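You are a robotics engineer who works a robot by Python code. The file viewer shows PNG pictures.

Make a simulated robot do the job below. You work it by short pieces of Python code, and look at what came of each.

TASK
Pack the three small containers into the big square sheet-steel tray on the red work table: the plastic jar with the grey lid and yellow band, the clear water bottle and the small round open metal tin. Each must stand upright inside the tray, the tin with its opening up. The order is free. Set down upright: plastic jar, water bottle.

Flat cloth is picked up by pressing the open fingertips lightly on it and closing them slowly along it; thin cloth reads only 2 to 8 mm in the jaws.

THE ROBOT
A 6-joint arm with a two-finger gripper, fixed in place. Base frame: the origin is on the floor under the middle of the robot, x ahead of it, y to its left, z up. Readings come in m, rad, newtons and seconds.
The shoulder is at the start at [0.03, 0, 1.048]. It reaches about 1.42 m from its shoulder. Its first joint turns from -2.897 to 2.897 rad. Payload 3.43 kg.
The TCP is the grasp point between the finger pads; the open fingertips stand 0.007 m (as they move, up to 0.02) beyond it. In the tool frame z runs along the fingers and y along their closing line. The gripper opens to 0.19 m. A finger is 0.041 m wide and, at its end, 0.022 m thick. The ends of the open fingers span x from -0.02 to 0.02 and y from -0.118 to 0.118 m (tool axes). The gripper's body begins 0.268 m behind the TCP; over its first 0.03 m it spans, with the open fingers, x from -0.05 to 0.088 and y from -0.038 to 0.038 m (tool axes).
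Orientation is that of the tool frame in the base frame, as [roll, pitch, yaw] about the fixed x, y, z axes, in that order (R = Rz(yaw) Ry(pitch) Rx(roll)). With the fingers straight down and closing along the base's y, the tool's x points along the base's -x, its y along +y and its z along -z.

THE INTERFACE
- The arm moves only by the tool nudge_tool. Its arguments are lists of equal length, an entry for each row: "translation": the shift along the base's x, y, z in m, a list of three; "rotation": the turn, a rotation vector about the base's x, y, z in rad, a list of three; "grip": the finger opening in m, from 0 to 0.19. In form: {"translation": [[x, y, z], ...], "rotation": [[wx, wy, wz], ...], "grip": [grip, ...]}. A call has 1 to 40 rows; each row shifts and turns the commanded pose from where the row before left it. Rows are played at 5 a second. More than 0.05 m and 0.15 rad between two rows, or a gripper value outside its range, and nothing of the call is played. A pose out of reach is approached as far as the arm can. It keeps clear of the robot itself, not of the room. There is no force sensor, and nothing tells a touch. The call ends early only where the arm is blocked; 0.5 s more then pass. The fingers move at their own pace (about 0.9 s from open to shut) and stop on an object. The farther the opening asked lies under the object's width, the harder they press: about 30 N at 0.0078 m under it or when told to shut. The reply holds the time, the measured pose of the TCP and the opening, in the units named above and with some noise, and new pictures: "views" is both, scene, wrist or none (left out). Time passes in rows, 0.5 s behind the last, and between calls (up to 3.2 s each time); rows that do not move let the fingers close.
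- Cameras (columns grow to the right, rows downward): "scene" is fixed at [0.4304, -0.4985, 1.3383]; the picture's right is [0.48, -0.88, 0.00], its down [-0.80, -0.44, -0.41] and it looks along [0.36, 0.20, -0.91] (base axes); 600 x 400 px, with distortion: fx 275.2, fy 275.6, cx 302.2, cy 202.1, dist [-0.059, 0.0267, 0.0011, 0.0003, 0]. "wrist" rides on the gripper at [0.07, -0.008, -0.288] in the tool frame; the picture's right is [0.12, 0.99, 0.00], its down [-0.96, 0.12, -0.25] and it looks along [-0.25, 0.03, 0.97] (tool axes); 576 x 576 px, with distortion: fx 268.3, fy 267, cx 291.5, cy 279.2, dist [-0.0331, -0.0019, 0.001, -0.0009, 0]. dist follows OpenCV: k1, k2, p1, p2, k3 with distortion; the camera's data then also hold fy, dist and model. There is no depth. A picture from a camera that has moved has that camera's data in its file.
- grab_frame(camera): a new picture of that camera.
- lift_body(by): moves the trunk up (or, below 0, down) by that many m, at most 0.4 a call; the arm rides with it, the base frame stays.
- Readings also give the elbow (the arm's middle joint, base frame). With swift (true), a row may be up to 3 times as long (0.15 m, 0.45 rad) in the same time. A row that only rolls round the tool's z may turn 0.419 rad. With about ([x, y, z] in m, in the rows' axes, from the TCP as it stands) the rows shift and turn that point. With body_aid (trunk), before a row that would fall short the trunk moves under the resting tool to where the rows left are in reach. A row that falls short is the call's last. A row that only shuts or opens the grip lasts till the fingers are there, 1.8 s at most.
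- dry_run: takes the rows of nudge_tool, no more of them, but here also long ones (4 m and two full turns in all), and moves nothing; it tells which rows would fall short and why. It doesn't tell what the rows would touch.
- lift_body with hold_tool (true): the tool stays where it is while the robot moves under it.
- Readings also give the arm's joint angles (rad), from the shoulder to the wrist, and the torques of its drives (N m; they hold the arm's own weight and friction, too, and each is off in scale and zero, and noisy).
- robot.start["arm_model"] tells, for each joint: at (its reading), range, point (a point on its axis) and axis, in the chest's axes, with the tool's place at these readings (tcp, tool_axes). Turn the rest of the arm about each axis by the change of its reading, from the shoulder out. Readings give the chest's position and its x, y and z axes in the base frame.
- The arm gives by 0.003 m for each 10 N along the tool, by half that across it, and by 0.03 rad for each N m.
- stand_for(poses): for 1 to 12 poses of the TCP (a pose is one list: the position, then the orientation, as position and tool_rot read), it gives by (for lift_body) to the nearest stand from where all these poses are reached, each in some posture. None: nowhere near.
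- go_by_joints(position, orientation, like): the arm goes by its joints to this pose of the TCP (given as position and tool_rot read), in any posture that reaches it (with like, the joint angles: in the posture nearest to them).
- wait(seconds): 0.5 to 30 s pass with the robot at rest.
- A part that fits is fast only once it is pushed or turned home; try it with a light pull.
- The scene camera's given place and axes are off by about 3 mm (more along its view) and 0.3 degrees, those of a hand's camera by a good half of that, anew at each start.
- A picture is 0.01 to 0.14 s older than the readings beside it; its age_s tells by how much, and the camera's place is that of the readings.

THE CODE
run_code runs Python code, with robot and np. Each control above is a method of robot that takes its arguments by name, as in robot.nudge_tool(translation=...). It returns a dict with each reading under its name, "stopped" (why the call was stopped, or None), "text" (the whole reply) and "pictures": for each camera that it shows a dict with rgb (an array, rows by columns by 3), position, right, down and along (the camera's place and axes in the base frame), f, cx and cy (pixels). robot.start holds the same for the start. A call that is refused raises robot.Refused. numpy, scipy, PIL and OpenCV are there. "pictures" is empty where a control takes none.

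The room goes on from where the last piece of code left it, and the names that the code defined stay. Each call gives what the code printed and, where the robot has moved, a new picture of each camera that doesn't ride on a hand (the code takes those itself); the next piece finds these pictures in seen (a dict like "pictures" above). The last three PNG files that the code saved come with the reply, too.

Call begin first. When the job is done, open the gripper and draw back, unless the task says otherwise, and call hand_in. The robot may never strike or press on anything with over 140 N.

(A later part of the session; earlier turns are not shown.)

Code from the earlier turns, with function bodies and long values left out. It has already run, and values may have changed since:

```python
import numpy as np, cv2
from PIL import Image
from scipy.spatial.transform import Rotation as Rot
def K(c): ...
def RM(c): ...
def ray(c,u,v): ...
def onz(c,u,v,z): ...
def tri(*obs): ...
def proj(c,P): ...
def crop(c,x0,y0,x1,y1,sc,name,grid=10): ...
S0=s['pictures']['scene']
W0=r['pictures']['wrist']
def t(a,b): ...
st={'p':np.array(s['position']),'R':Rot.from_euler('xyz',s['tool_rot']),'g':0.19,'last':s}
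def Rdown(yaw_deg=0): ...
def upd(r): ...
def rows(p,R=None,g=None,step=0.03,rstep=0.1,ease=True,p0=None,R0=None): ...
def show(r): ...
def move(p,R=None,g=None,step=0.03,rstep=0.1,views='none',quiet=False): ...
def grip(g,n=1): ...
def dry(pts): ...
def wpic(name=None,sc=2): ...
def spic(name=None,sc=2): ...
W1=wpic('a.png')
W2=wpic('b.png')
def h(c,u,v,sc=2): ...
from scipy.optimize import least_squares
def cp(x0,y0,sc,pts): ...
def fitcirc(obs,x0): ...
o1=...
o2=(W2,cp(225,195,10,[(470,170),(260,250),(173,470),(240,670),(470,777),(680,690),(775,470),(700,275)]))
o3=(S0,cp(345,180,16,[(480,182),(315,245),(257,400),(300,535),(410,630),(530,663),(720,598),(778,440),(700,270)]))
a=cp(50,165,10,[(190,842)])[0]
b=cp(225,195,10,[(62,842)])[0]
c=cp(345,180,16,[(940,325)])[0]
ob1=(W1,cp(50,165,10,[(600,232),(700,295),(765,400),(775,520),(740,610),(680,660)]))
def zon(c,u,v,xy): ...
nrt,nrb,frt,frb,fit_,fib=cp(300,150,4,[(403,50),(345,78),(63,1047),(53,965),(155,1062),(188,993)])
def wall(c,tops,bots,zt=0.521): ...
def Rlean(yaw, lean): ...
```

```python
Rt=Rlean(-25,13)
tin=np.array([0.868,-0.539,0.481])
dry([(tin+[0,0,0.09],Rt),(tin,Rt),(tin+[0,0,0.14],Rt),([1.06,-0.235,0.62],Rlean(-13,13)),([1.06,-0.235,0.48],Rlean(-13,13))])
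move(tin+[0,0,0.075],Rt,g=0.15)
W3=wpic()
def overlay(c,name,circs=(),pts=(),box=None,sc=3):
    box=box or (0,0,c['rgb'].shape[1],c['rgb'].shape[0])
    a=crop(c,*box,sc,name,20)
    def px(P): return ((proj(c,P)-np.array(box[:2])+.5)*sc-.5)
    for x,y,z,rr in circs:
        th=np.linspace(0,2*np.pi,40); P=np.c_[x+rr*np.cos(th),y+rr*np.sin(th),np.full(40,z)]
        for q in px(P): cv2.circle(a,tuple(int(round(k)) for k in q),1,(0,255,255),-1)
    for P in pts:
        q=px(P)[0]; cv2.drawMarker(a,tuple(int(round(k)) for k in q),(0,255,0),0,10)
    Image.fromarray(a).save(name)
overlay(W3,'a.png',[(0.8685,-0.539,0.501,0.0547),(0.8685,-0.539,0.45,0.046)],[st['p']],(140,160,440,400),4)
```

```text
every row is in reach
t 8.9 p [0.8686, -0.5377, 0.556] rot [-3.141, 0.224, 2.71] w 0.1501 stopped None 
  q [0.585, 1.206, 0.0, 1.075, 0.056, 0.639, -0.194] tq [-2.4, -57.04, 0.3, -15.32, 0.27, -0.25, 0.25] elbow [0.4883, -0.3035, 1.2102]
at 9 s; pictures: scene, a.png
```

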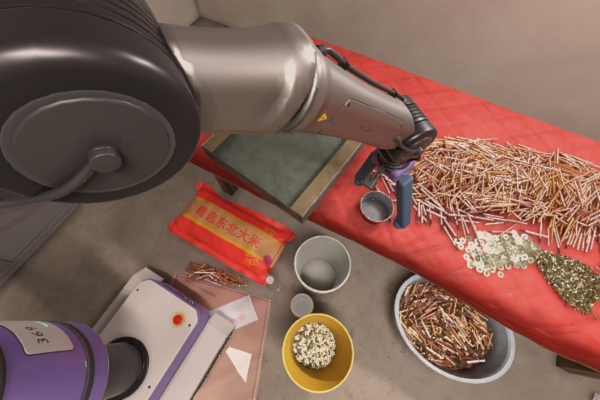

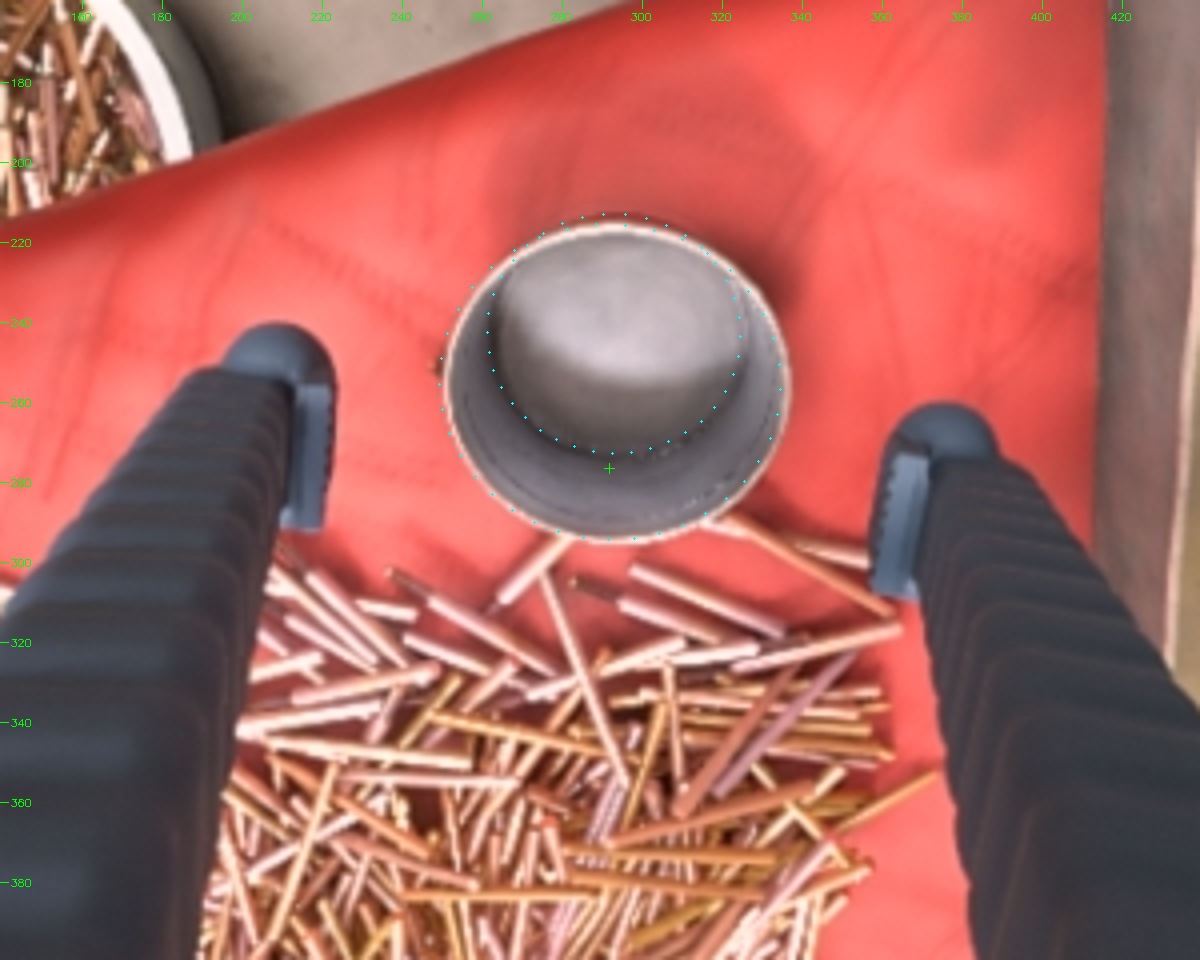

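```python
o4=(W3,cp(140,160,4,[(612,226),(500,267),(448,385),(490,490),(612,542),(745,500),(787,390),(735,275)]))
print(fitcirc([o1,o2,o4],[.87,-.54,.5,.05]),fitcirc([o3,o4,o2],[.87,-.54,.5,.05]))
x,_=fitcirc([o1,o2,o4],[.87,-.54,.5,.05])
tin=np.array([x[0],x[1],0.482])
move(tin+[0,0,0.035],Rt,step=0.015)
move(tin,Rt,step=0.01)
W4=wpic()
overlay(W4,'a.png',[tuple(x)],[st['p']],(140,160,440,400),4)
S=spic(); crop(S,330,140,440,250,8,'b.png')
```

```text
(array([ 0.8688, -0.5377,  0.5027,  0.0546]), np.float64(0.0011)) (array([ 0.8685, -0.5381,  0.508 ,  0.0541]), np.float64(0.0013))
t 10.6 p [0.8686, -0.5388, 0.5171] rot [-3.131, 0.23, 2.704] w 0.1501 stopped None 
  q [0.581, 1.255, 0.0, 1.063, 0.045, 0.593, -0.176] tq [-0.7, -57.87, 0.2, -13.57, 0.45, -0.5, 0.04] elbow [0.496, -0.3079, 1.1823]
t 12.4 p [0.8682, -0.5378, 0.4799] rot [3.139, 0.223, 2.703] w 0.1501 stopped None 
  q [0.585, 1.307, 0.0, 1.03, 0.065, 0.585, -0.195] tq [-1.24, -58.18, 0.8, -14.29, 0.5, -0.21, 0.0] elbow [0.4991, -0.3099, 1.1558]
at 12 s; pictures: scene, a.png, b.png
```

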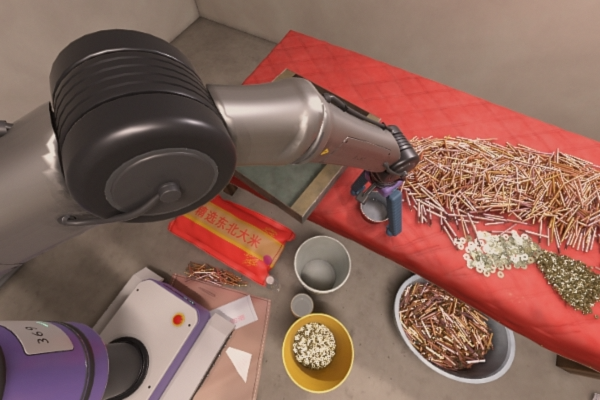

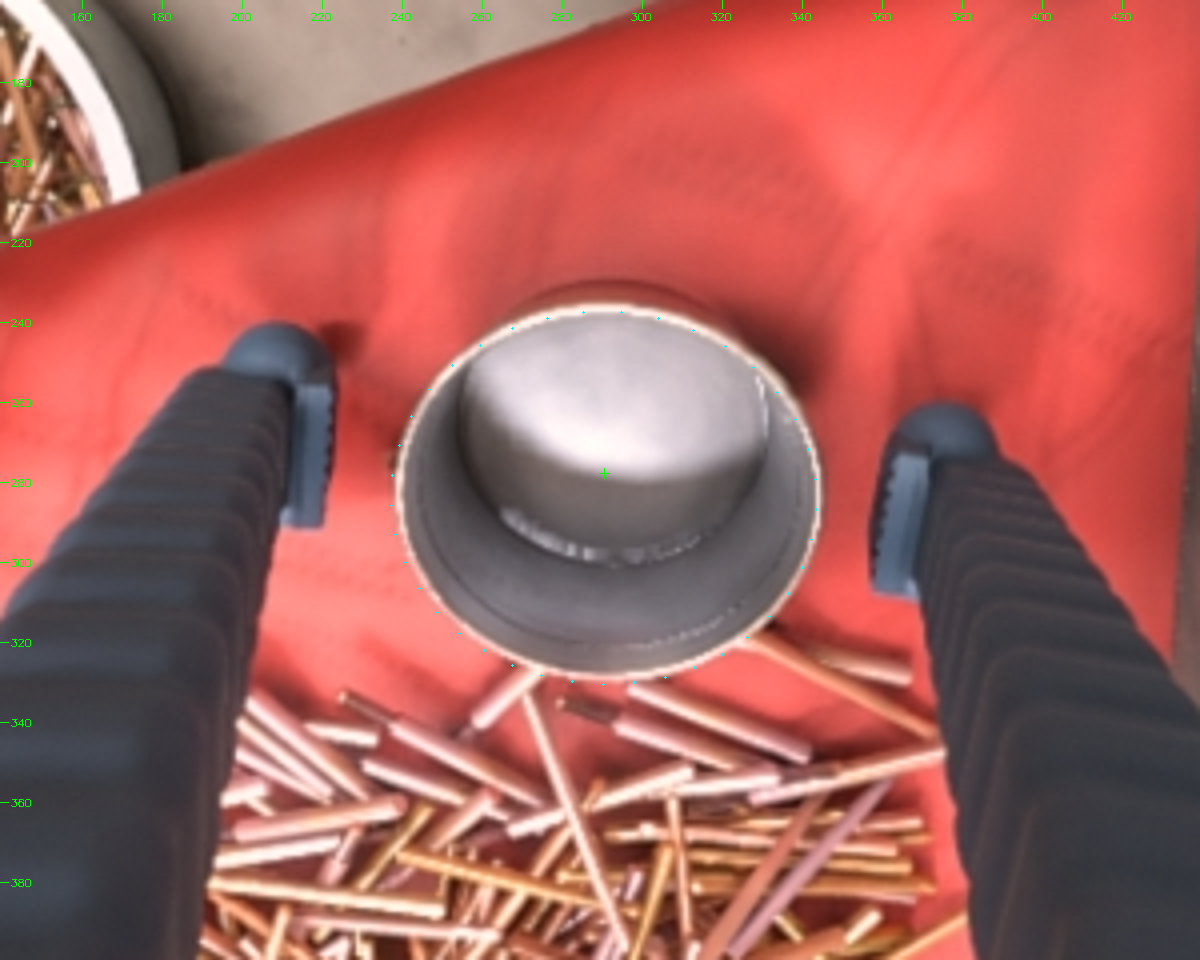

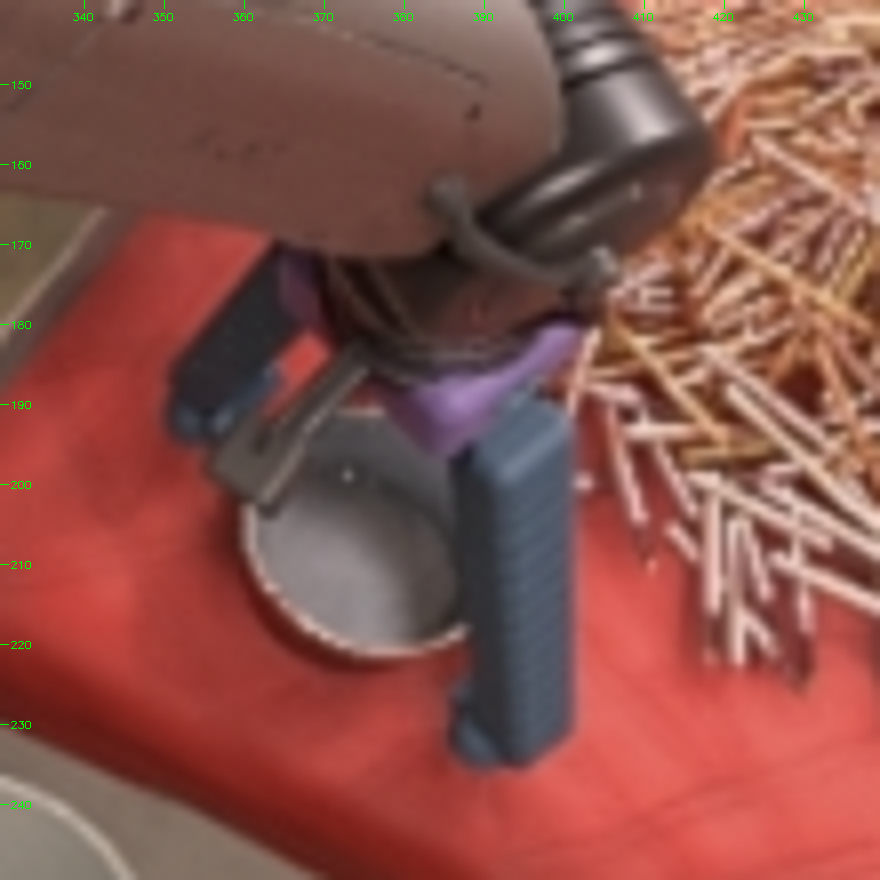

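```python
grip(0.12);grip(0.108);grip(0.098)
W5=wpic(); overlay(W5,'a.png',[tuple(x)],[st['p']],(140,160,440,400),4)
```

```text
t 12.9 p [0.8683, -0.5382, 0.4803] rot [3.131, 0.229, 2.698] w 0.12 stopped None 
  q [0.588, 1.306, 0.0, 1.035, 0.08, 0.579, -0.209] tq [-2.55, -58.45, 0.84, -13.64, 0.45, -0.42, 0.01] elbow [0.4965, -0.3112, 1.1529]
t 13.8 p [0.8668, -0.5363, 0.4811] rot [3.133, 0.227, 2.7] w 0.115 stopped None 
  q [0.588, 1.304, 0.0, 1.033, 0.077, 0.579, -0.206] tq [-1.42, -58.18, 0.25, -15.01, 0.26, -0.27, 0.26] elbow [0.4986, -0.3101, 1.156]
t 14.7 p [0.867, -0.5368, 0.4811] rot [3.133, 0.227, 2.7] w 0.115 stopped None 
  q [0.588, 1.306, 0.0, 1.031, 0.077, 0.583, -0.206] tq [-0.87, -57.95, 0.44, -14.8, 0.53, -0.3, 0.11] elbow [0.5003, -0.3099, 1.1517]
at 16 s; pictures: scene, a.png
```

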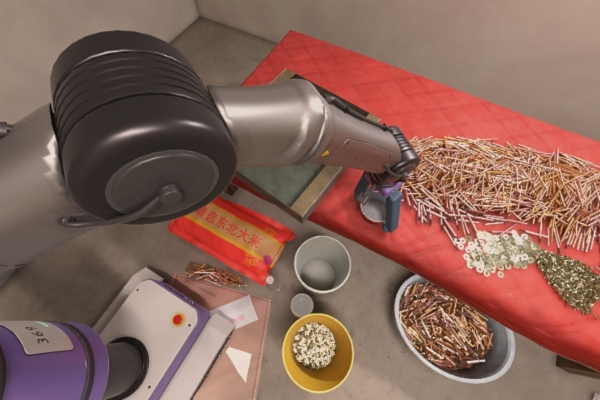

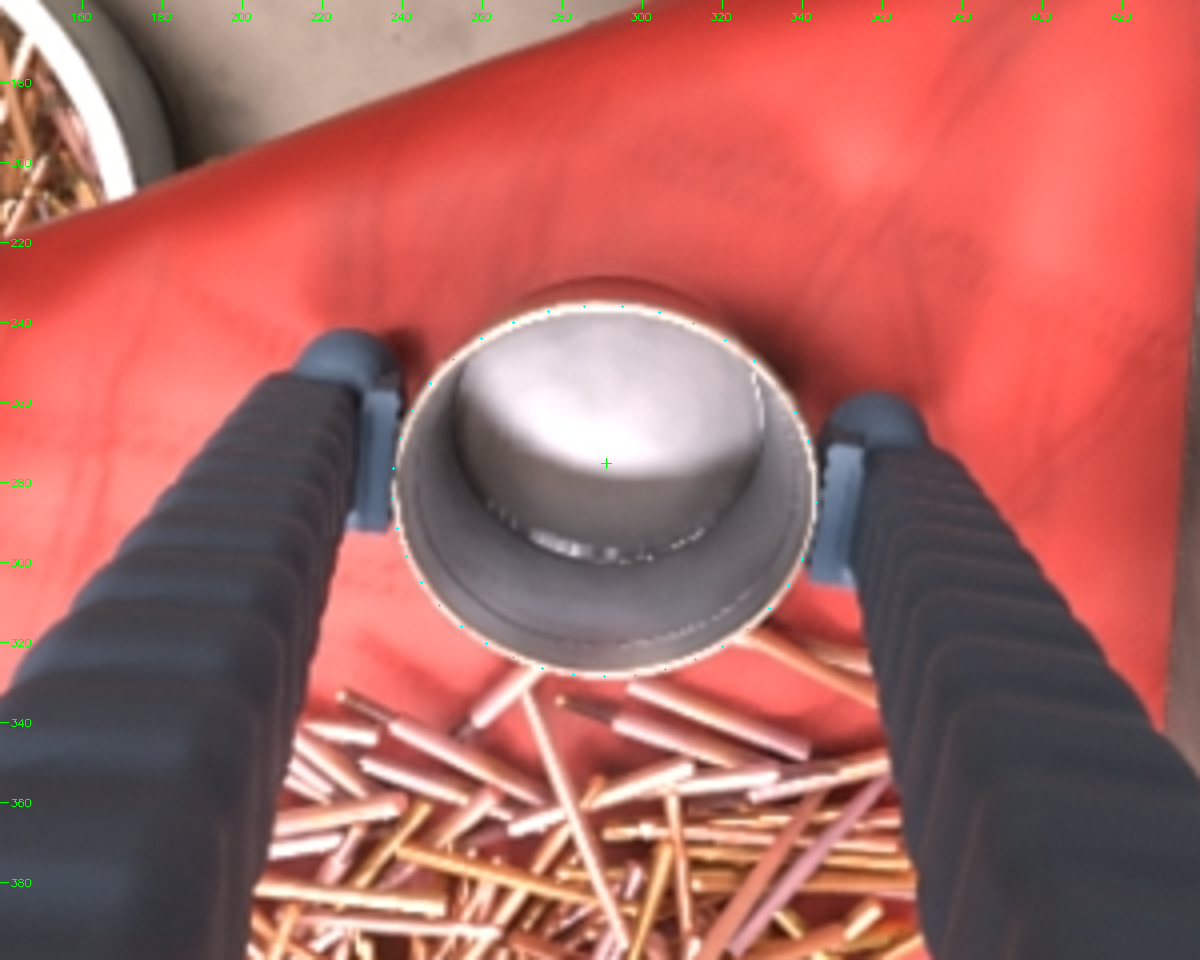

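```python
pg=st['p'].copy();Rg=st['R']
move(pg+[0,0,0.03],step=0.008)
W6=wpic(); crop(W6,140,160,440,400,4,'a.png',20)
move(pg+[0,0,0.14],step=0.02)
W7=wpic(); crop(W7,140,160,440,400,4,'b.png',20)
```

```text
t 20.8 p [0.8691, -0.5377, 0.5115] rot [3.134, 0.226, 2.7] w 0.115 stopped None 
  q [0.588, 1.267, 0.0, 1.049, 0.075, 0.604, -0.204] tq [-2.88, -58.25, 0.2, -14.09, 0.55, -0.37, 0.12] elbow [0.4939, -0.3104, 1.178]
t 24.4 p [0.8664, -0.5371, 0.6221] rot [3.134, 0.226, 2.7] w 0.115 stopped None 
  q [0.588, 1.122, 0.0, 1.103, 0.066, 0.695, -0.194] tq [-0.34, -56.18, -0.35, -14.7, 0.26, -0.43, 0.21] elbow [0.4739, -0.2954, 1.2553]
at 25 s; pictures: scene, a.png, b.png
```

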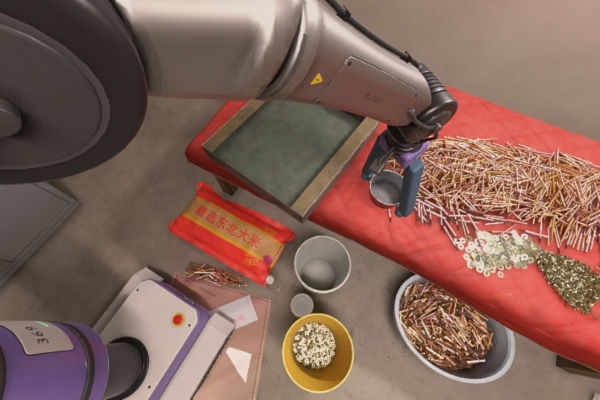

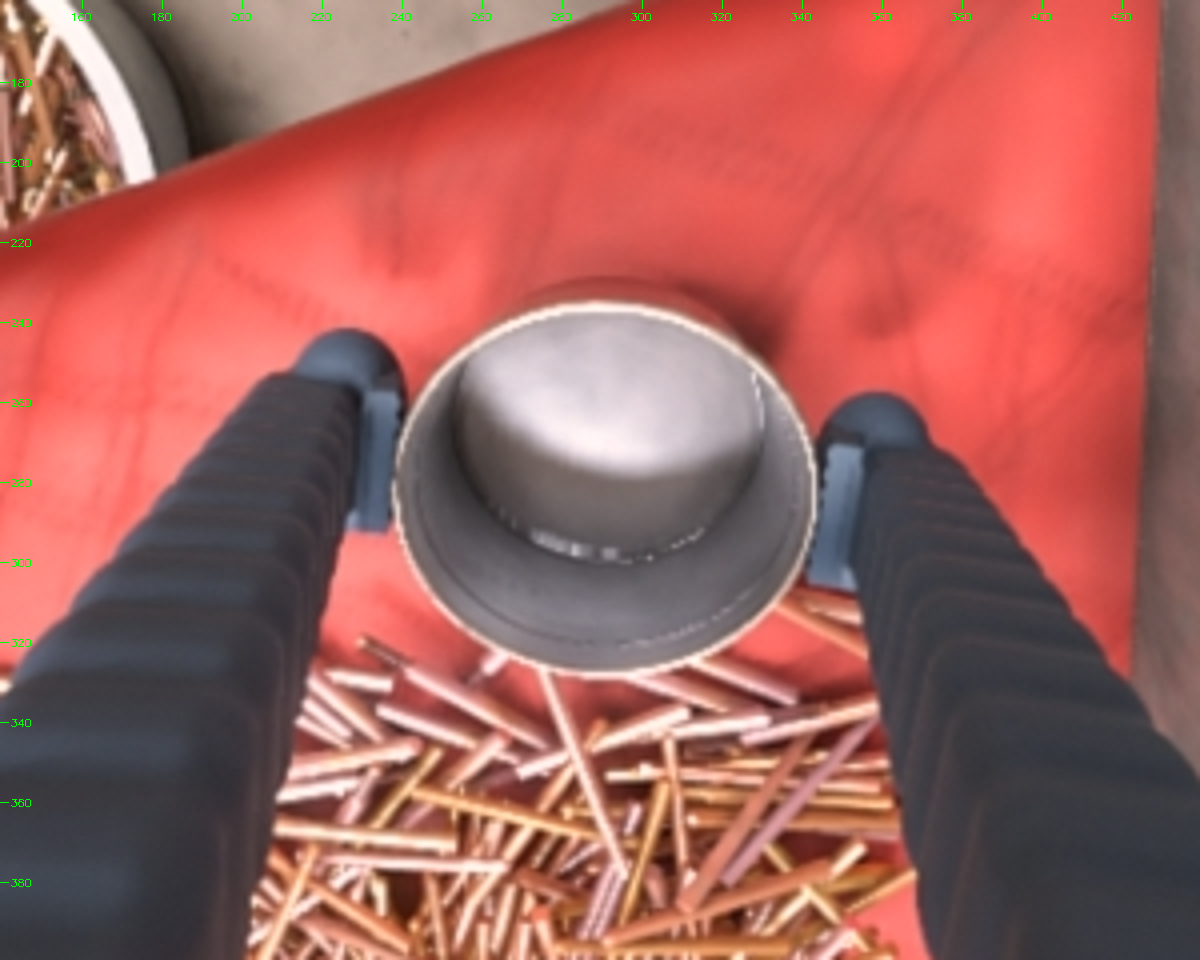

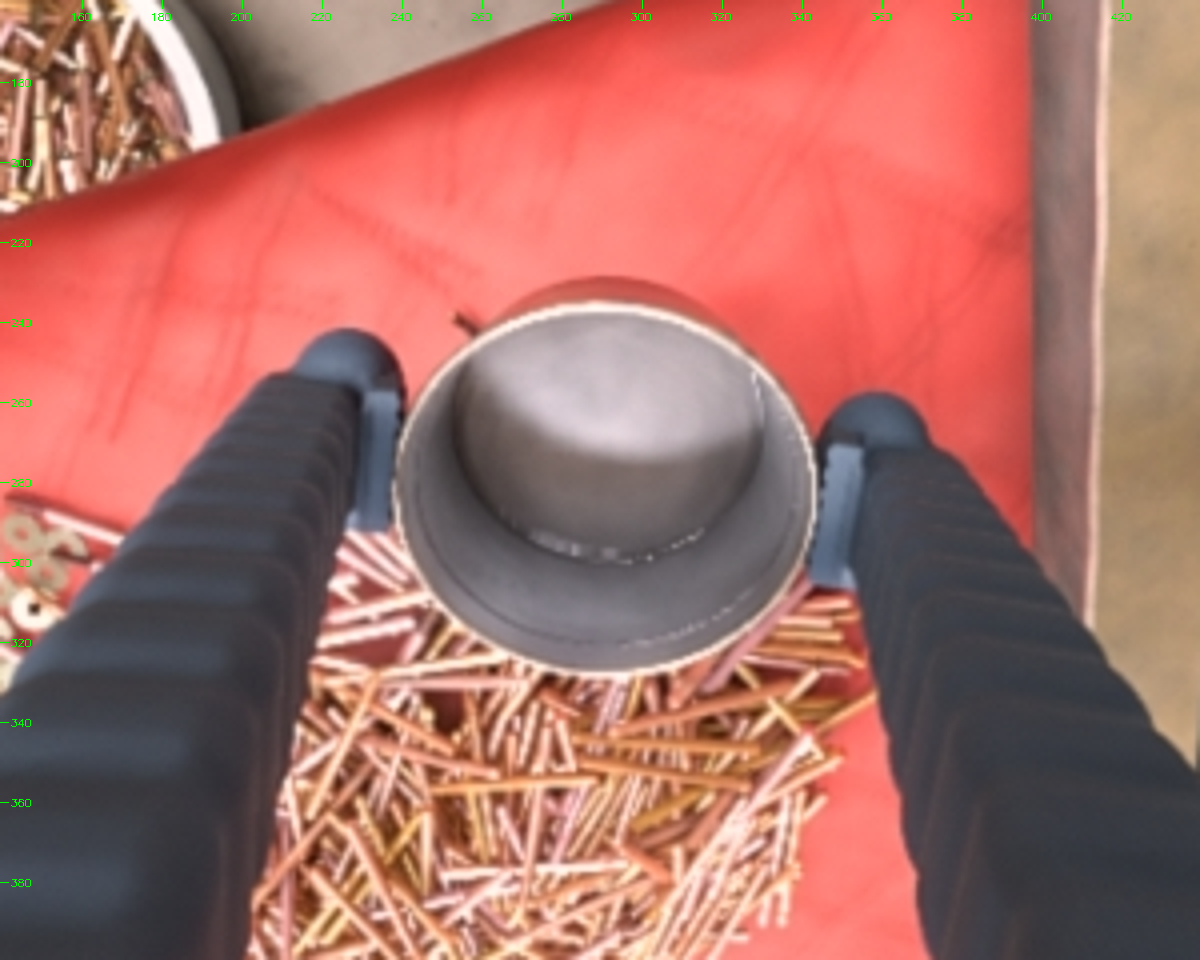

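```python
Rp=Rot.from_euler('z',15,degrees=True)*Rg
move([1.06,-0.19,0.62],Rp,step=0.025)
move([1.06,-0.19,0.497],Rp,step=0.015)
W8=wpic('a.png')
```

```text
t 33.2 p [1.0597, -0.189, 0.6195] rot [3.134, 0.23, 2.963] w 0.115 stopped None 
  q [0.187, 1.234, 0.0, 0.845, 0.016, 0.833, -0.016] tq [-1.6, -59.08, 0.4, -16.15, 0.34, -0.47, 0.17] elbow [0.5723, -0.102, 1.1919]
t 36.5 p [1.0611, -0.1894, 0.4977] rot [3.133, 0.231, 2.961] w 0.115 stopped None 
  q [0.187, 1.395, 0.0, 0.764, 0.016, 0.752, -0.019] tq [-0.53, -61.15, 0.16, -16.33, 0.38, -0.32, 0.01] elbow [0.5895, -0.1061, 1.1045]
at 37 s; pictures: scene, a.png
```

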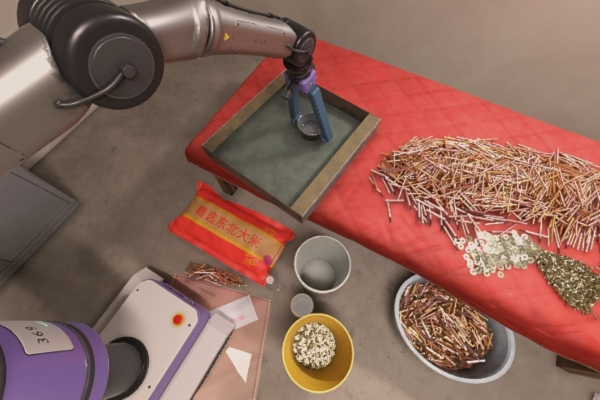

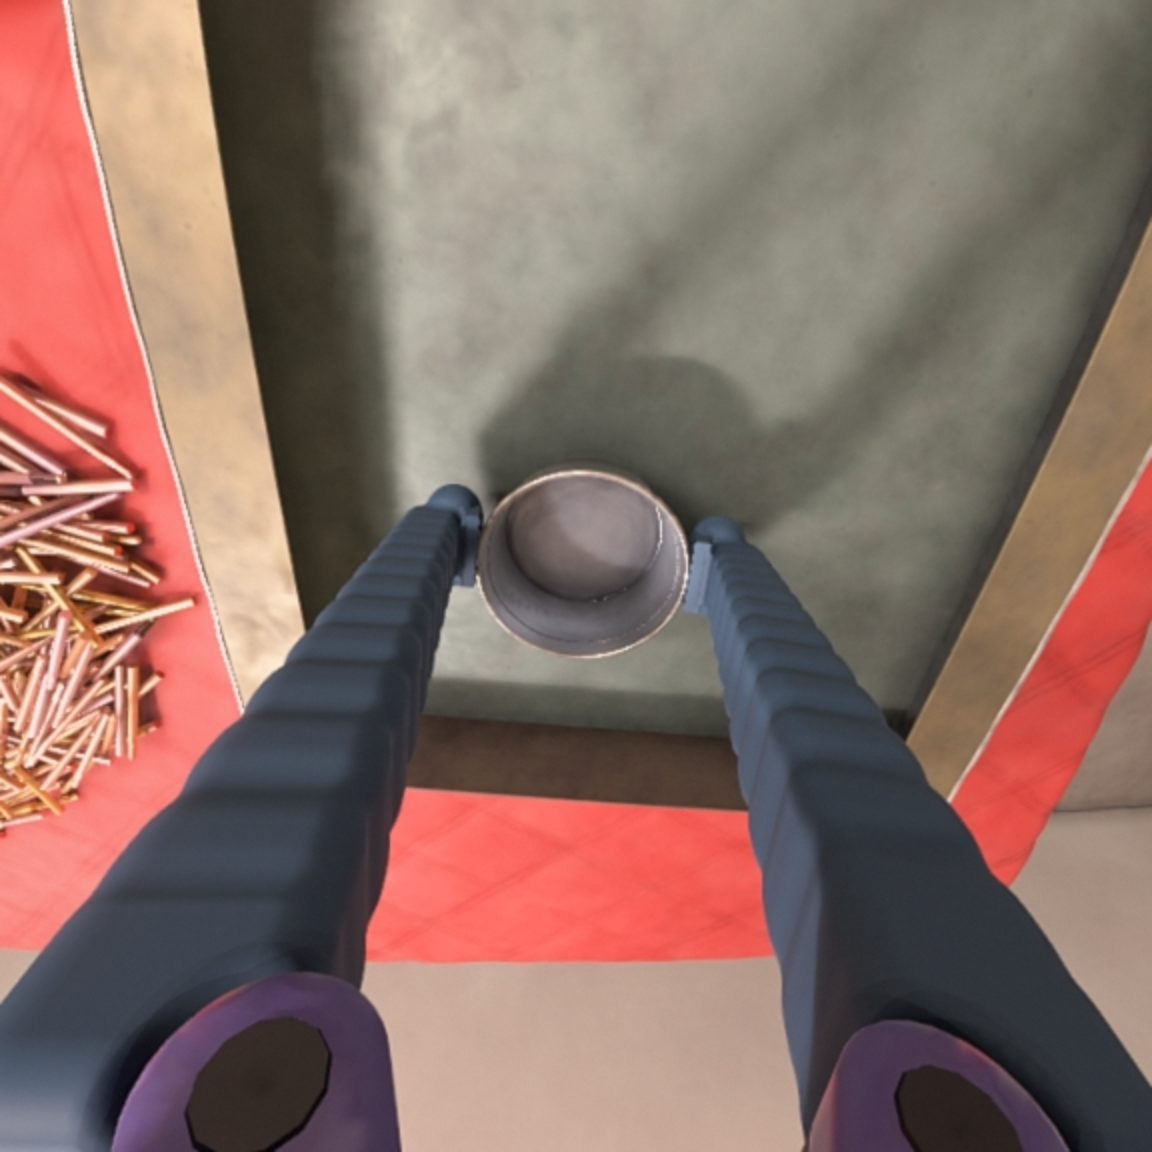

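```python
def dz(d):
    r=robot.nudge_tool(translation=[[0,0,d]],rotation=[[0,0,0]],grip=[st['g']]);upd(r)
    print('z %.4f'%r['position'][2],'rot',r['tool_rot'],'w',r['width'],'tq',r['joint torques'],r['stopped']);return r
base=[]
for i in range(9):
    r=dz(-0.002); tq=r['joint torques'][1]
    if i>=2 and tq-np.mean(base)>3.0: print('touch'); break
    base.append(tq)
W9=wpic(); crop(W9,140,160,440,400,4,'a.png',20)
```

```text
z 0.4962 rot [3.133, 0.226, 2.962] w 0.115 tq [-2.52, -60.93, 0.52, -15.46, 0.51, -0.79, 0.1] None
z 0.4936 rot [3.133, 0.228, 2.962] w 0.115 tq [-1.95, -59.64, 1.41, -16.78, 0.4, -0.41, 0.25] None
z 0.4902 rot [3.133, 0.228, 2.962] w 0.115 tq [-1.12, -60.05, 0.36, -16.55, 0.47, -0.31, 0.09] None
z 0.4888 rot [3.133, 0.226, 2.962] w 0.115 tq [-1.5, -62.38, 0.65, -16.27, -0.06, -0.4, 0.08] None
z 0.4866 rot [3.133, 0.228, 2.962] w 0.115 tq [-1.35, -60.12, 1.55, -17.41, 0.33, -0.34, 0.21] None
z 0.4844 rot [3.133, 0.228, 2.962] w 0.115 tq [-2.28, -60.42, -0.44, -16.29, 0.25, -0.3, 0.21] None
z 0.4844 rot [3.132, 0.226, 2.962] w 0.115 tq [-1.64, -55.95, 0.29, -13.85, 0.3, -0.62, 0.29] None
touch
at 48 s; pictures: scene, a.png
```

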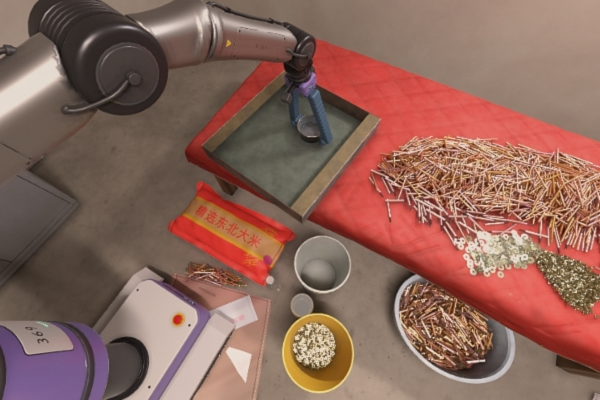

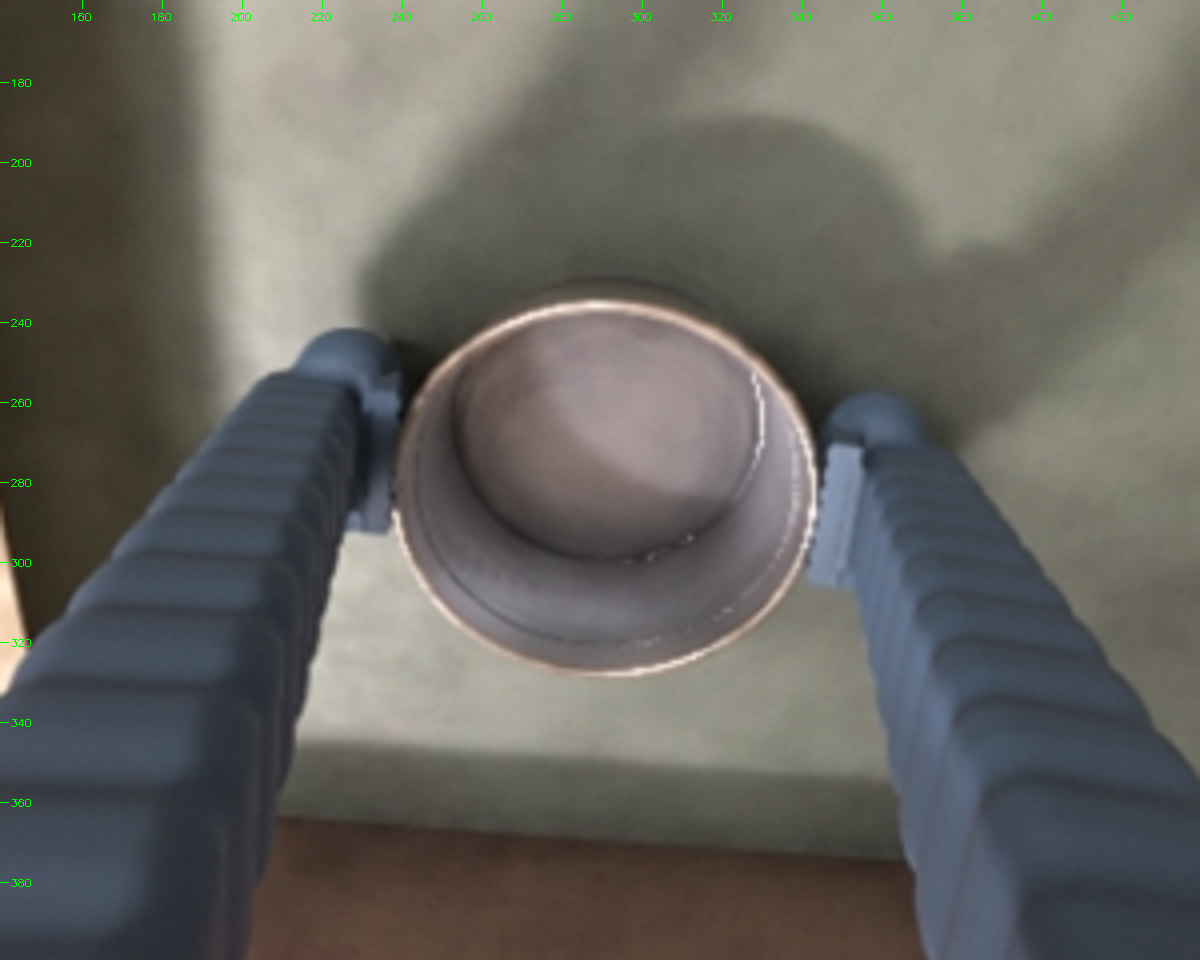

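```python
grip(0.122);grip(0.15)
move([1.05,-0.19,0.64],step=0.02)
wpic('a.png')
move([0.62,-0.20,0.62],Rdown(-20),g=0.15)
Wa=wpic('b.png')
```

```text
t 52.1 p [1.0605, -0.1901, 0.4825] rot [3.132, 0.226, 2.962] w 0.1216 stopped None 
  q [0.187, 1.417, 0.0, 0.742, 0.017, 0.754, -0.021] tq [-2.65, -59.89, 0.52, -15.08, -0.05, -0.39, 0.16] elbow [0.5905, -0.1059, 1.0876]
t 53.0 p [1.0607, -0.19, 0.4825] rot [3.133, 0.226, 2.962] w 0.1495 stopped None 
  q [0.187, 1.421, 0.0, 0.735, 0.016, 0.759, -0.019] tq [-1.52, -59.66, 0.88, -16.16, 0.26, -0.48, 0.33] elbow [0.5908, -0.1051, 1.089]
t 56.2 p [1.0509, -0.1889, 0.6394] rot [3.133, 0.226, 2.962] w 0.1495 stopped None 
  q [0.188, 1.19, 0.0, 0.89, 0.016, 0.833, -0.019] tq [-1.56, -58.63, 0.65, -16.22, 0.15, -0.32, 0.09] elbow [0.565, -0.1042, 1.2176]
t 61.6 p [0.6195, -0.2016, 0.6224] rot [-3.14, 0.003, 2.799] w 0.1495 stopped None 
  q [0.328, 0.768, 0.0, 2.018, -0.003, 0.353, 0.017] tq [-2.17, -41.23, 0.9, -8.02, 0.28, 0.05, 0.11] elbow [0.4375, -0.1381, 1.4254]
at 62 s; pictures: scene, a.png, b.png
```

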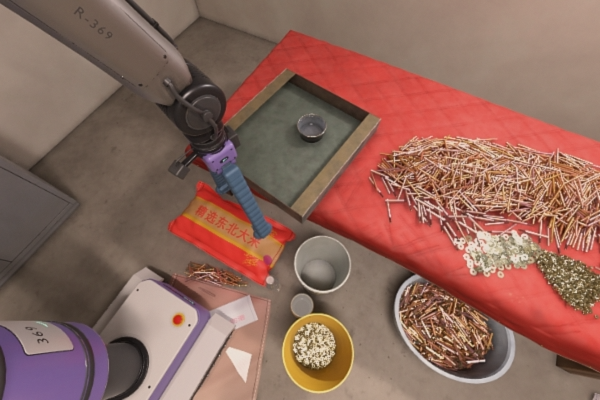

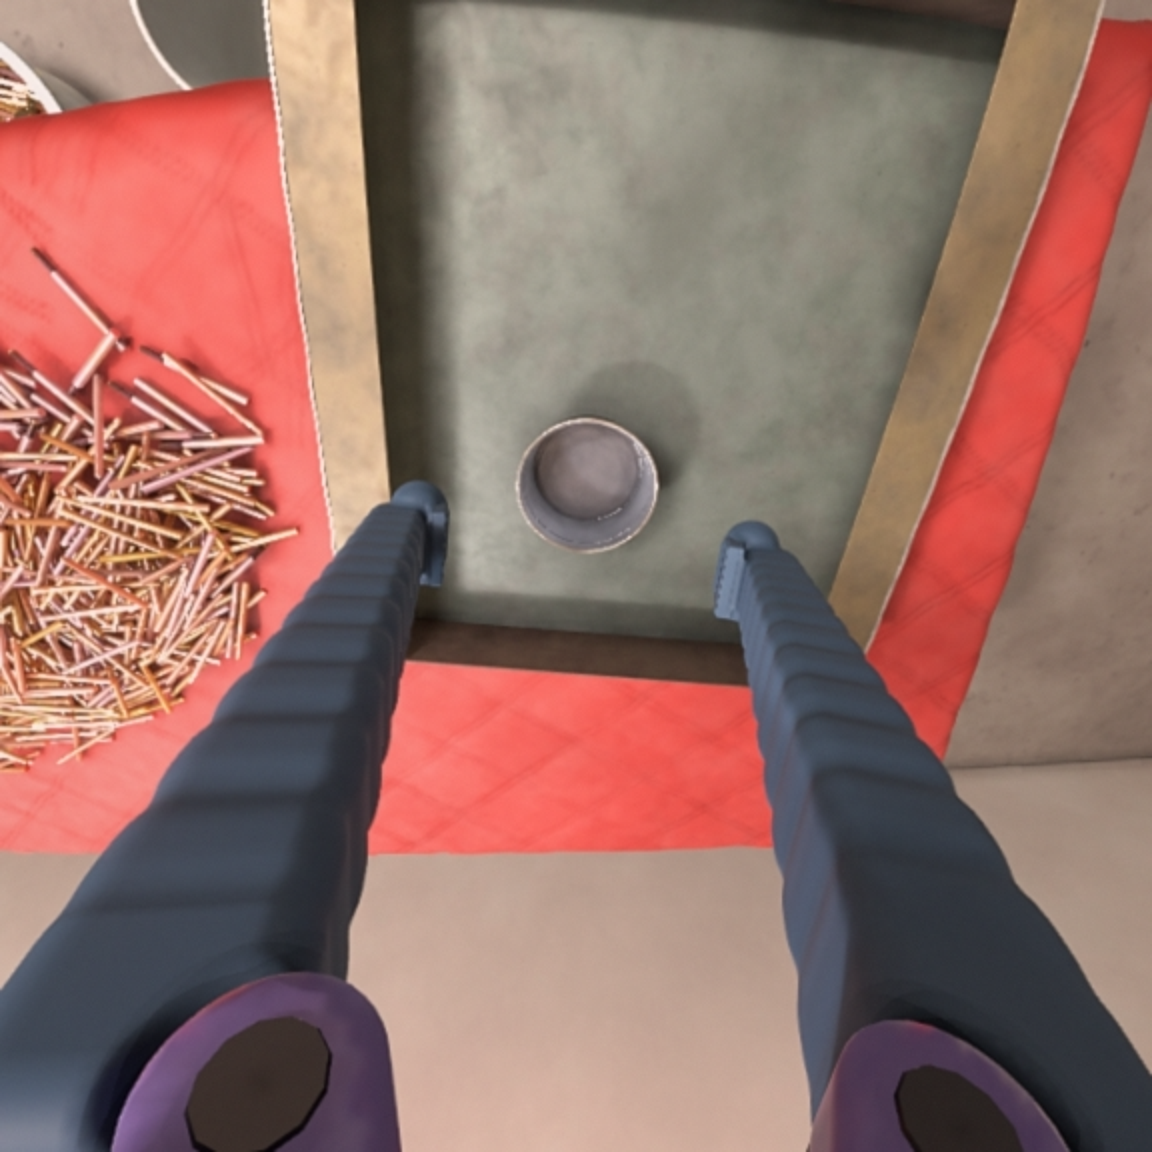

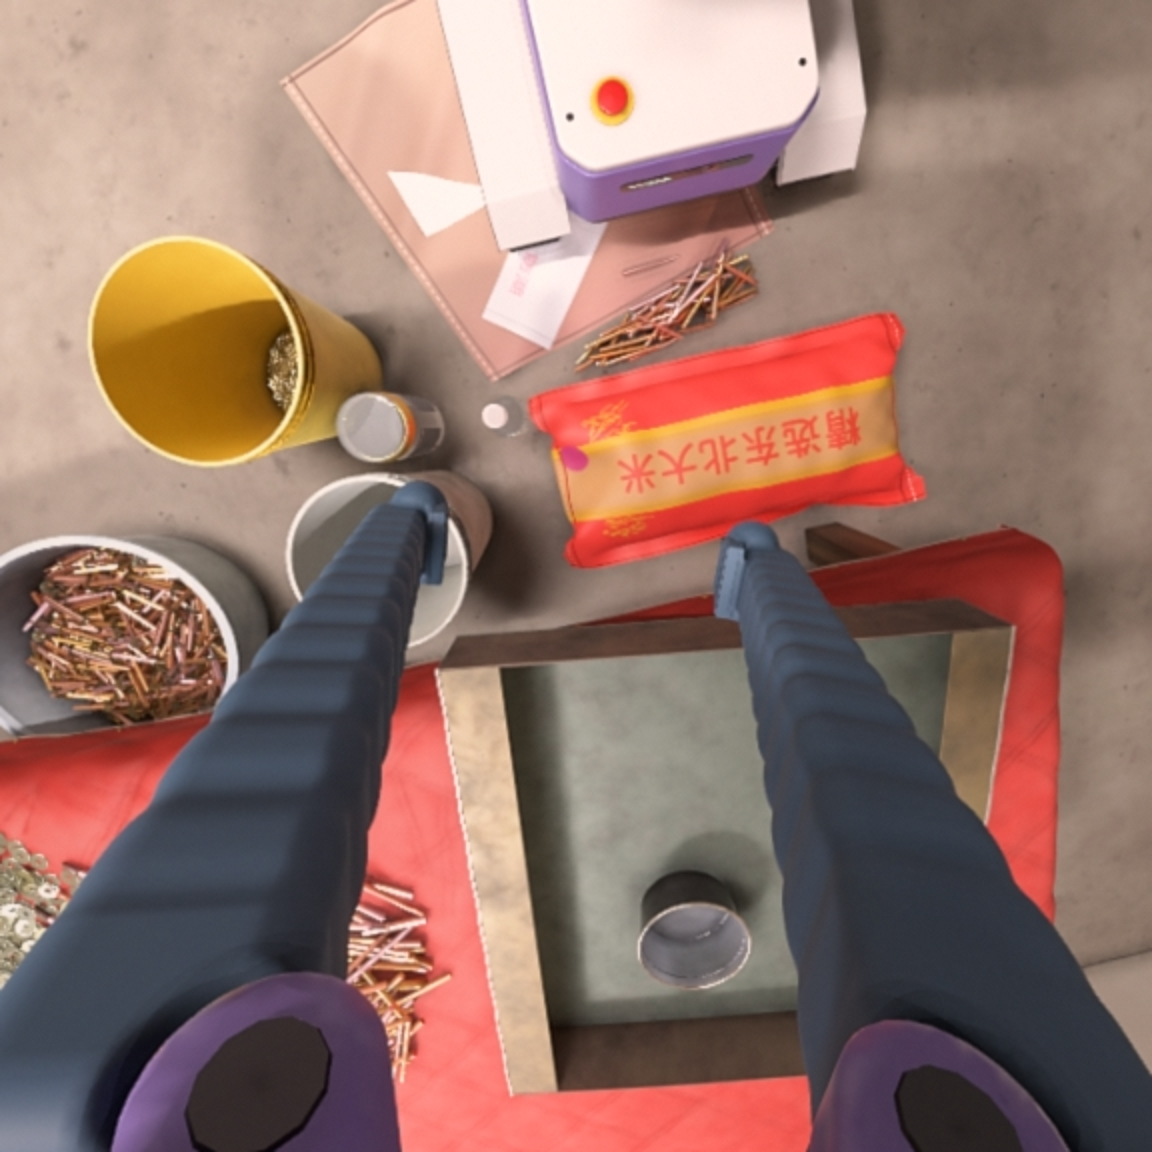

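```python
move([0.54,-0.16,0.60],Rdown(-20),g=0.19)
move([0.54,-0.12,0.33],Rdown(-20))
Wb=wpic('a.png')
move([0.52,-0.30,0.40],Rdown(-32))
Wc=wpic('b.png')
```

```text
t 67.9 p [0.5404, -0.1588, 0.5987] rot [3.14, -0.003, 2.788] w 0.1894 stopped None 
  q [0.305, 0.752, 0.0, 2.229, 0.016, 0.162, 0.03] tq [-1.34, -39.47, 1.83, -5.59, 0.21, 0.21, 0.15] elbow [0.4335, -0.1273, 1.4317]
t 71.2 p [0.5419, -0.1221, 0.3298] rot [3.139, -0.007, 2.788] w 0.1894 stopped None 
  q [0.234, 1.262, 0.0, 2.053, -0.016, -0.168, 0.133] tq [-1.73, -45.59, 0.82, 0.78, 0.25, 0.04, 0.17] elbow [0.5738, -0.1291, 1.1793]
t 75.7 p [0.5176, -0.2996, 0.4007] rot [-3.14, 0.0, 2.588] w 0.1894 stopped None 
  q [0.552, 1.134, 0.0, 2.028, -0.04, -0.024, 0.042] tq [-1.25, -45.83, 0.84, -1.65, 0.3, 0.22, 0.23] elbow [0.4856, -0.2797, 1.2461]
at 77 s; pictures: scene, a.png, b.png
```

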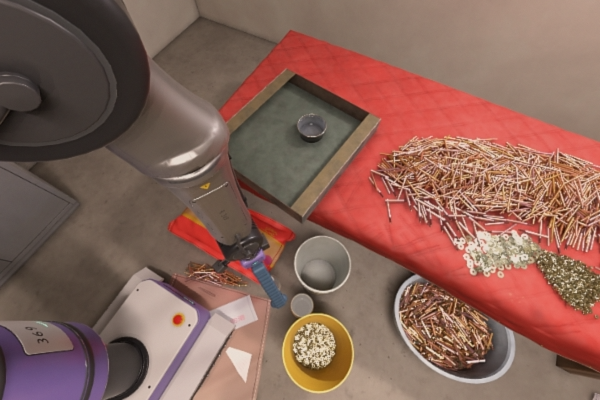

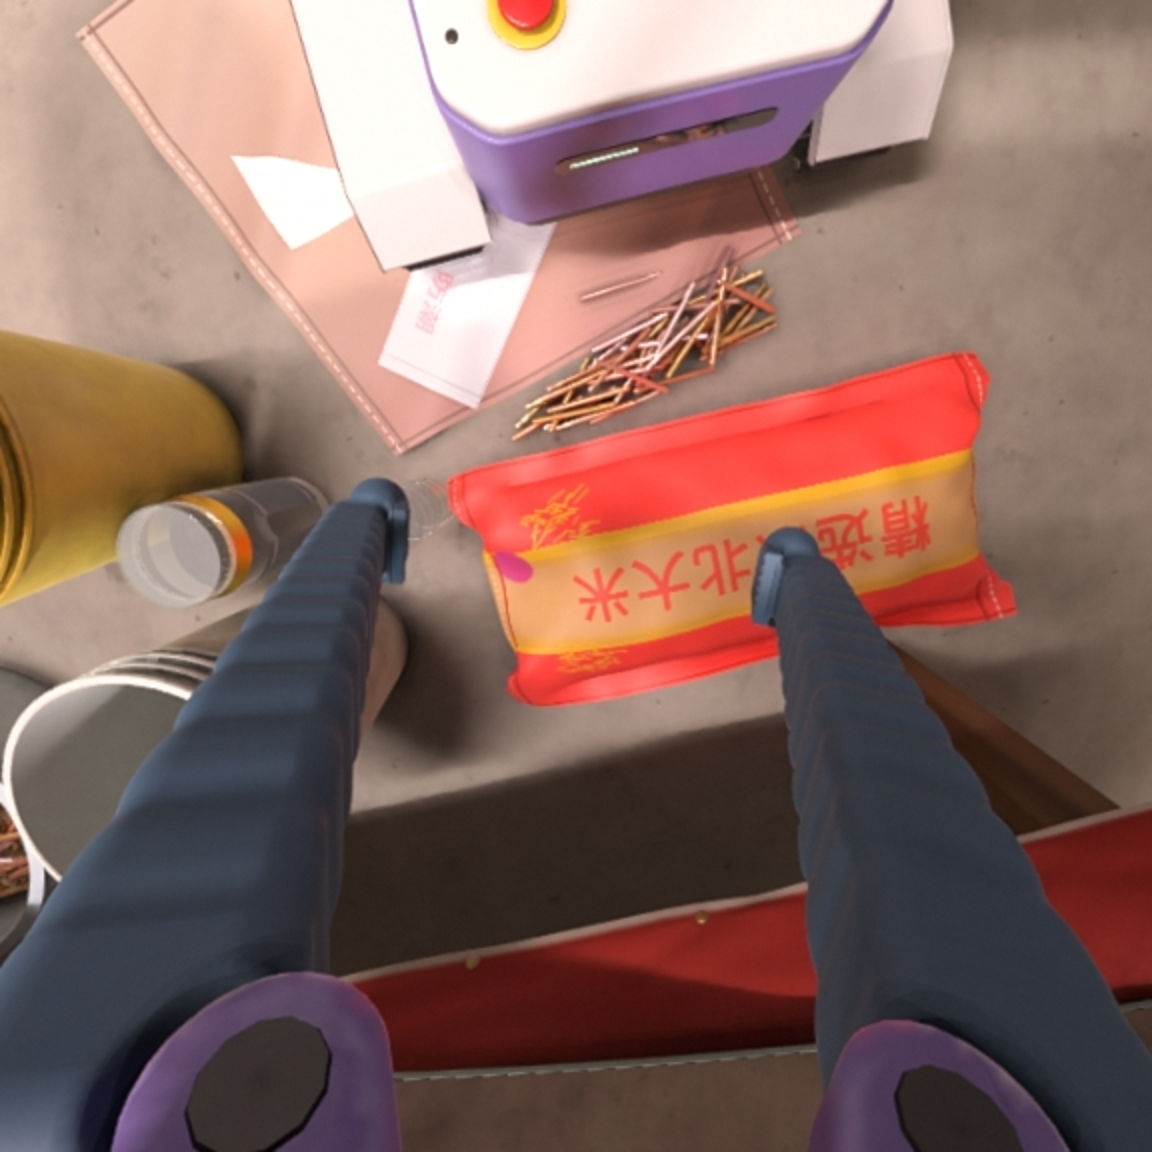

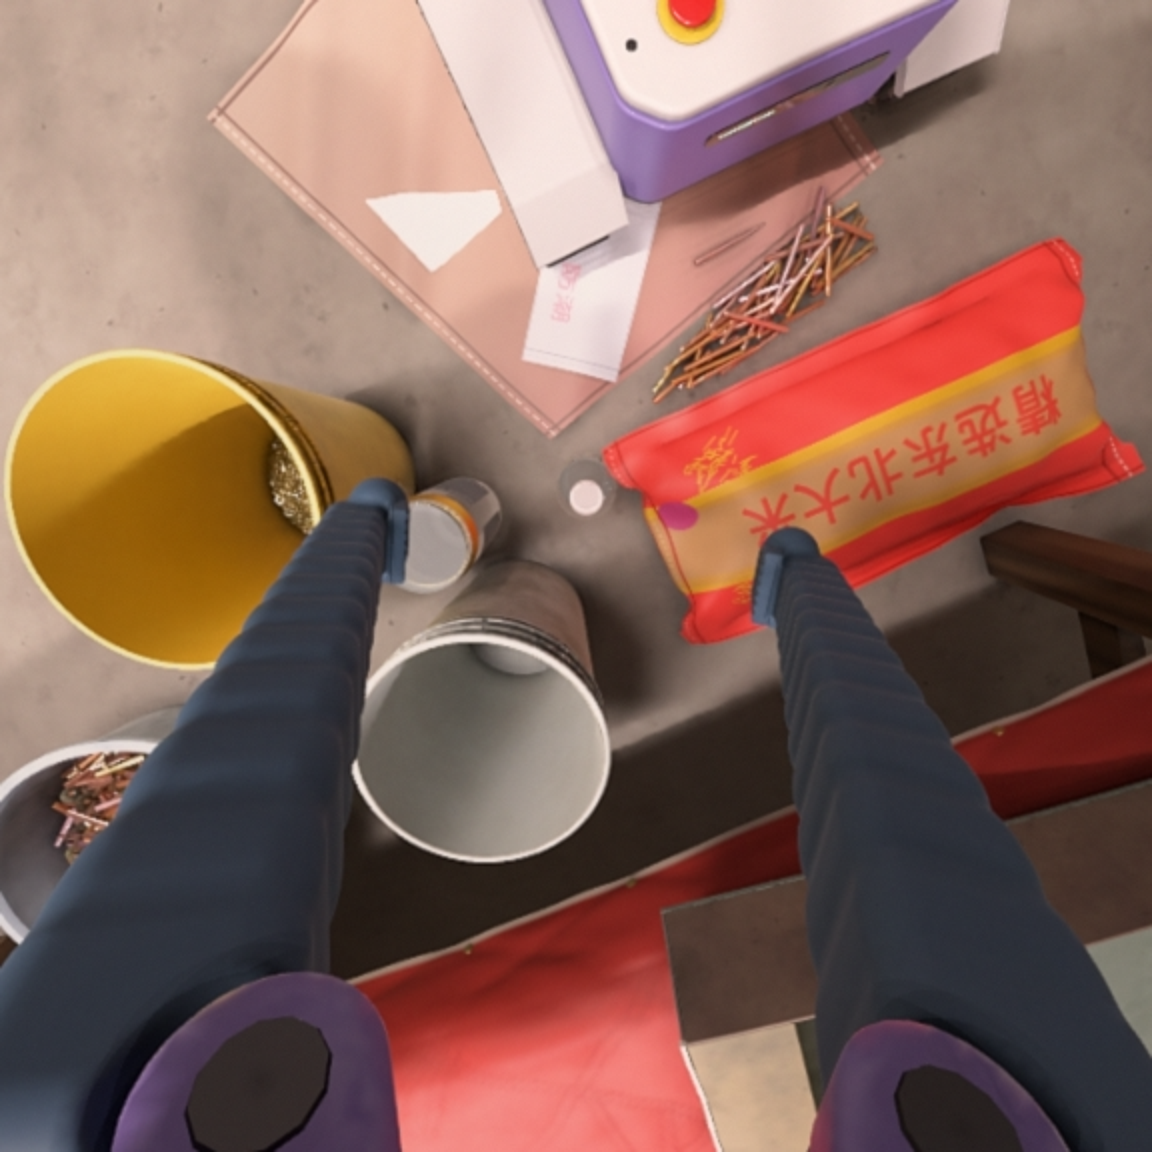

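```python
crop(Wc,250,205,340,285,10,'c.png')
move([0.52,-0.20,0.36],Rdown(-60))
move([0.52,-0.10,0.25],Rdown(-80))
Wd=wpic('a.png')
crop(Wd,200,290,370,470,6,'b.png')
```

```text
t 82.4 p [0.522, -0.1986, 0.3591] rot [-3.141, 0.003, 2.094] w 0.1894 stopped None 
  q [0.382, 1.208, 0.0, 2.082, 0.01, -0.152, 0.653] tq [-1.8, -45.85, 0.5, 0.89, 1.09, 0.05, -0.31] elbow [0.5373, -0.2062, 1.2076]
t 84.7 p [0.5193, -0.1007, 0.2521] rot [-3.137, 0.008, 1.746] w 0.1894 stopped None 
  q [0.195, 1.41, 0.0, 2.0, 0.03, -0.269, 1.171] tq [-2.29, -45.79, 1.59, 4.15, 0.33, 0.06, 0.15] elbow [0.5877, -0.1113, 1.0941]
at 86 s; pictures: scene, c.png, a.png, b.png
```

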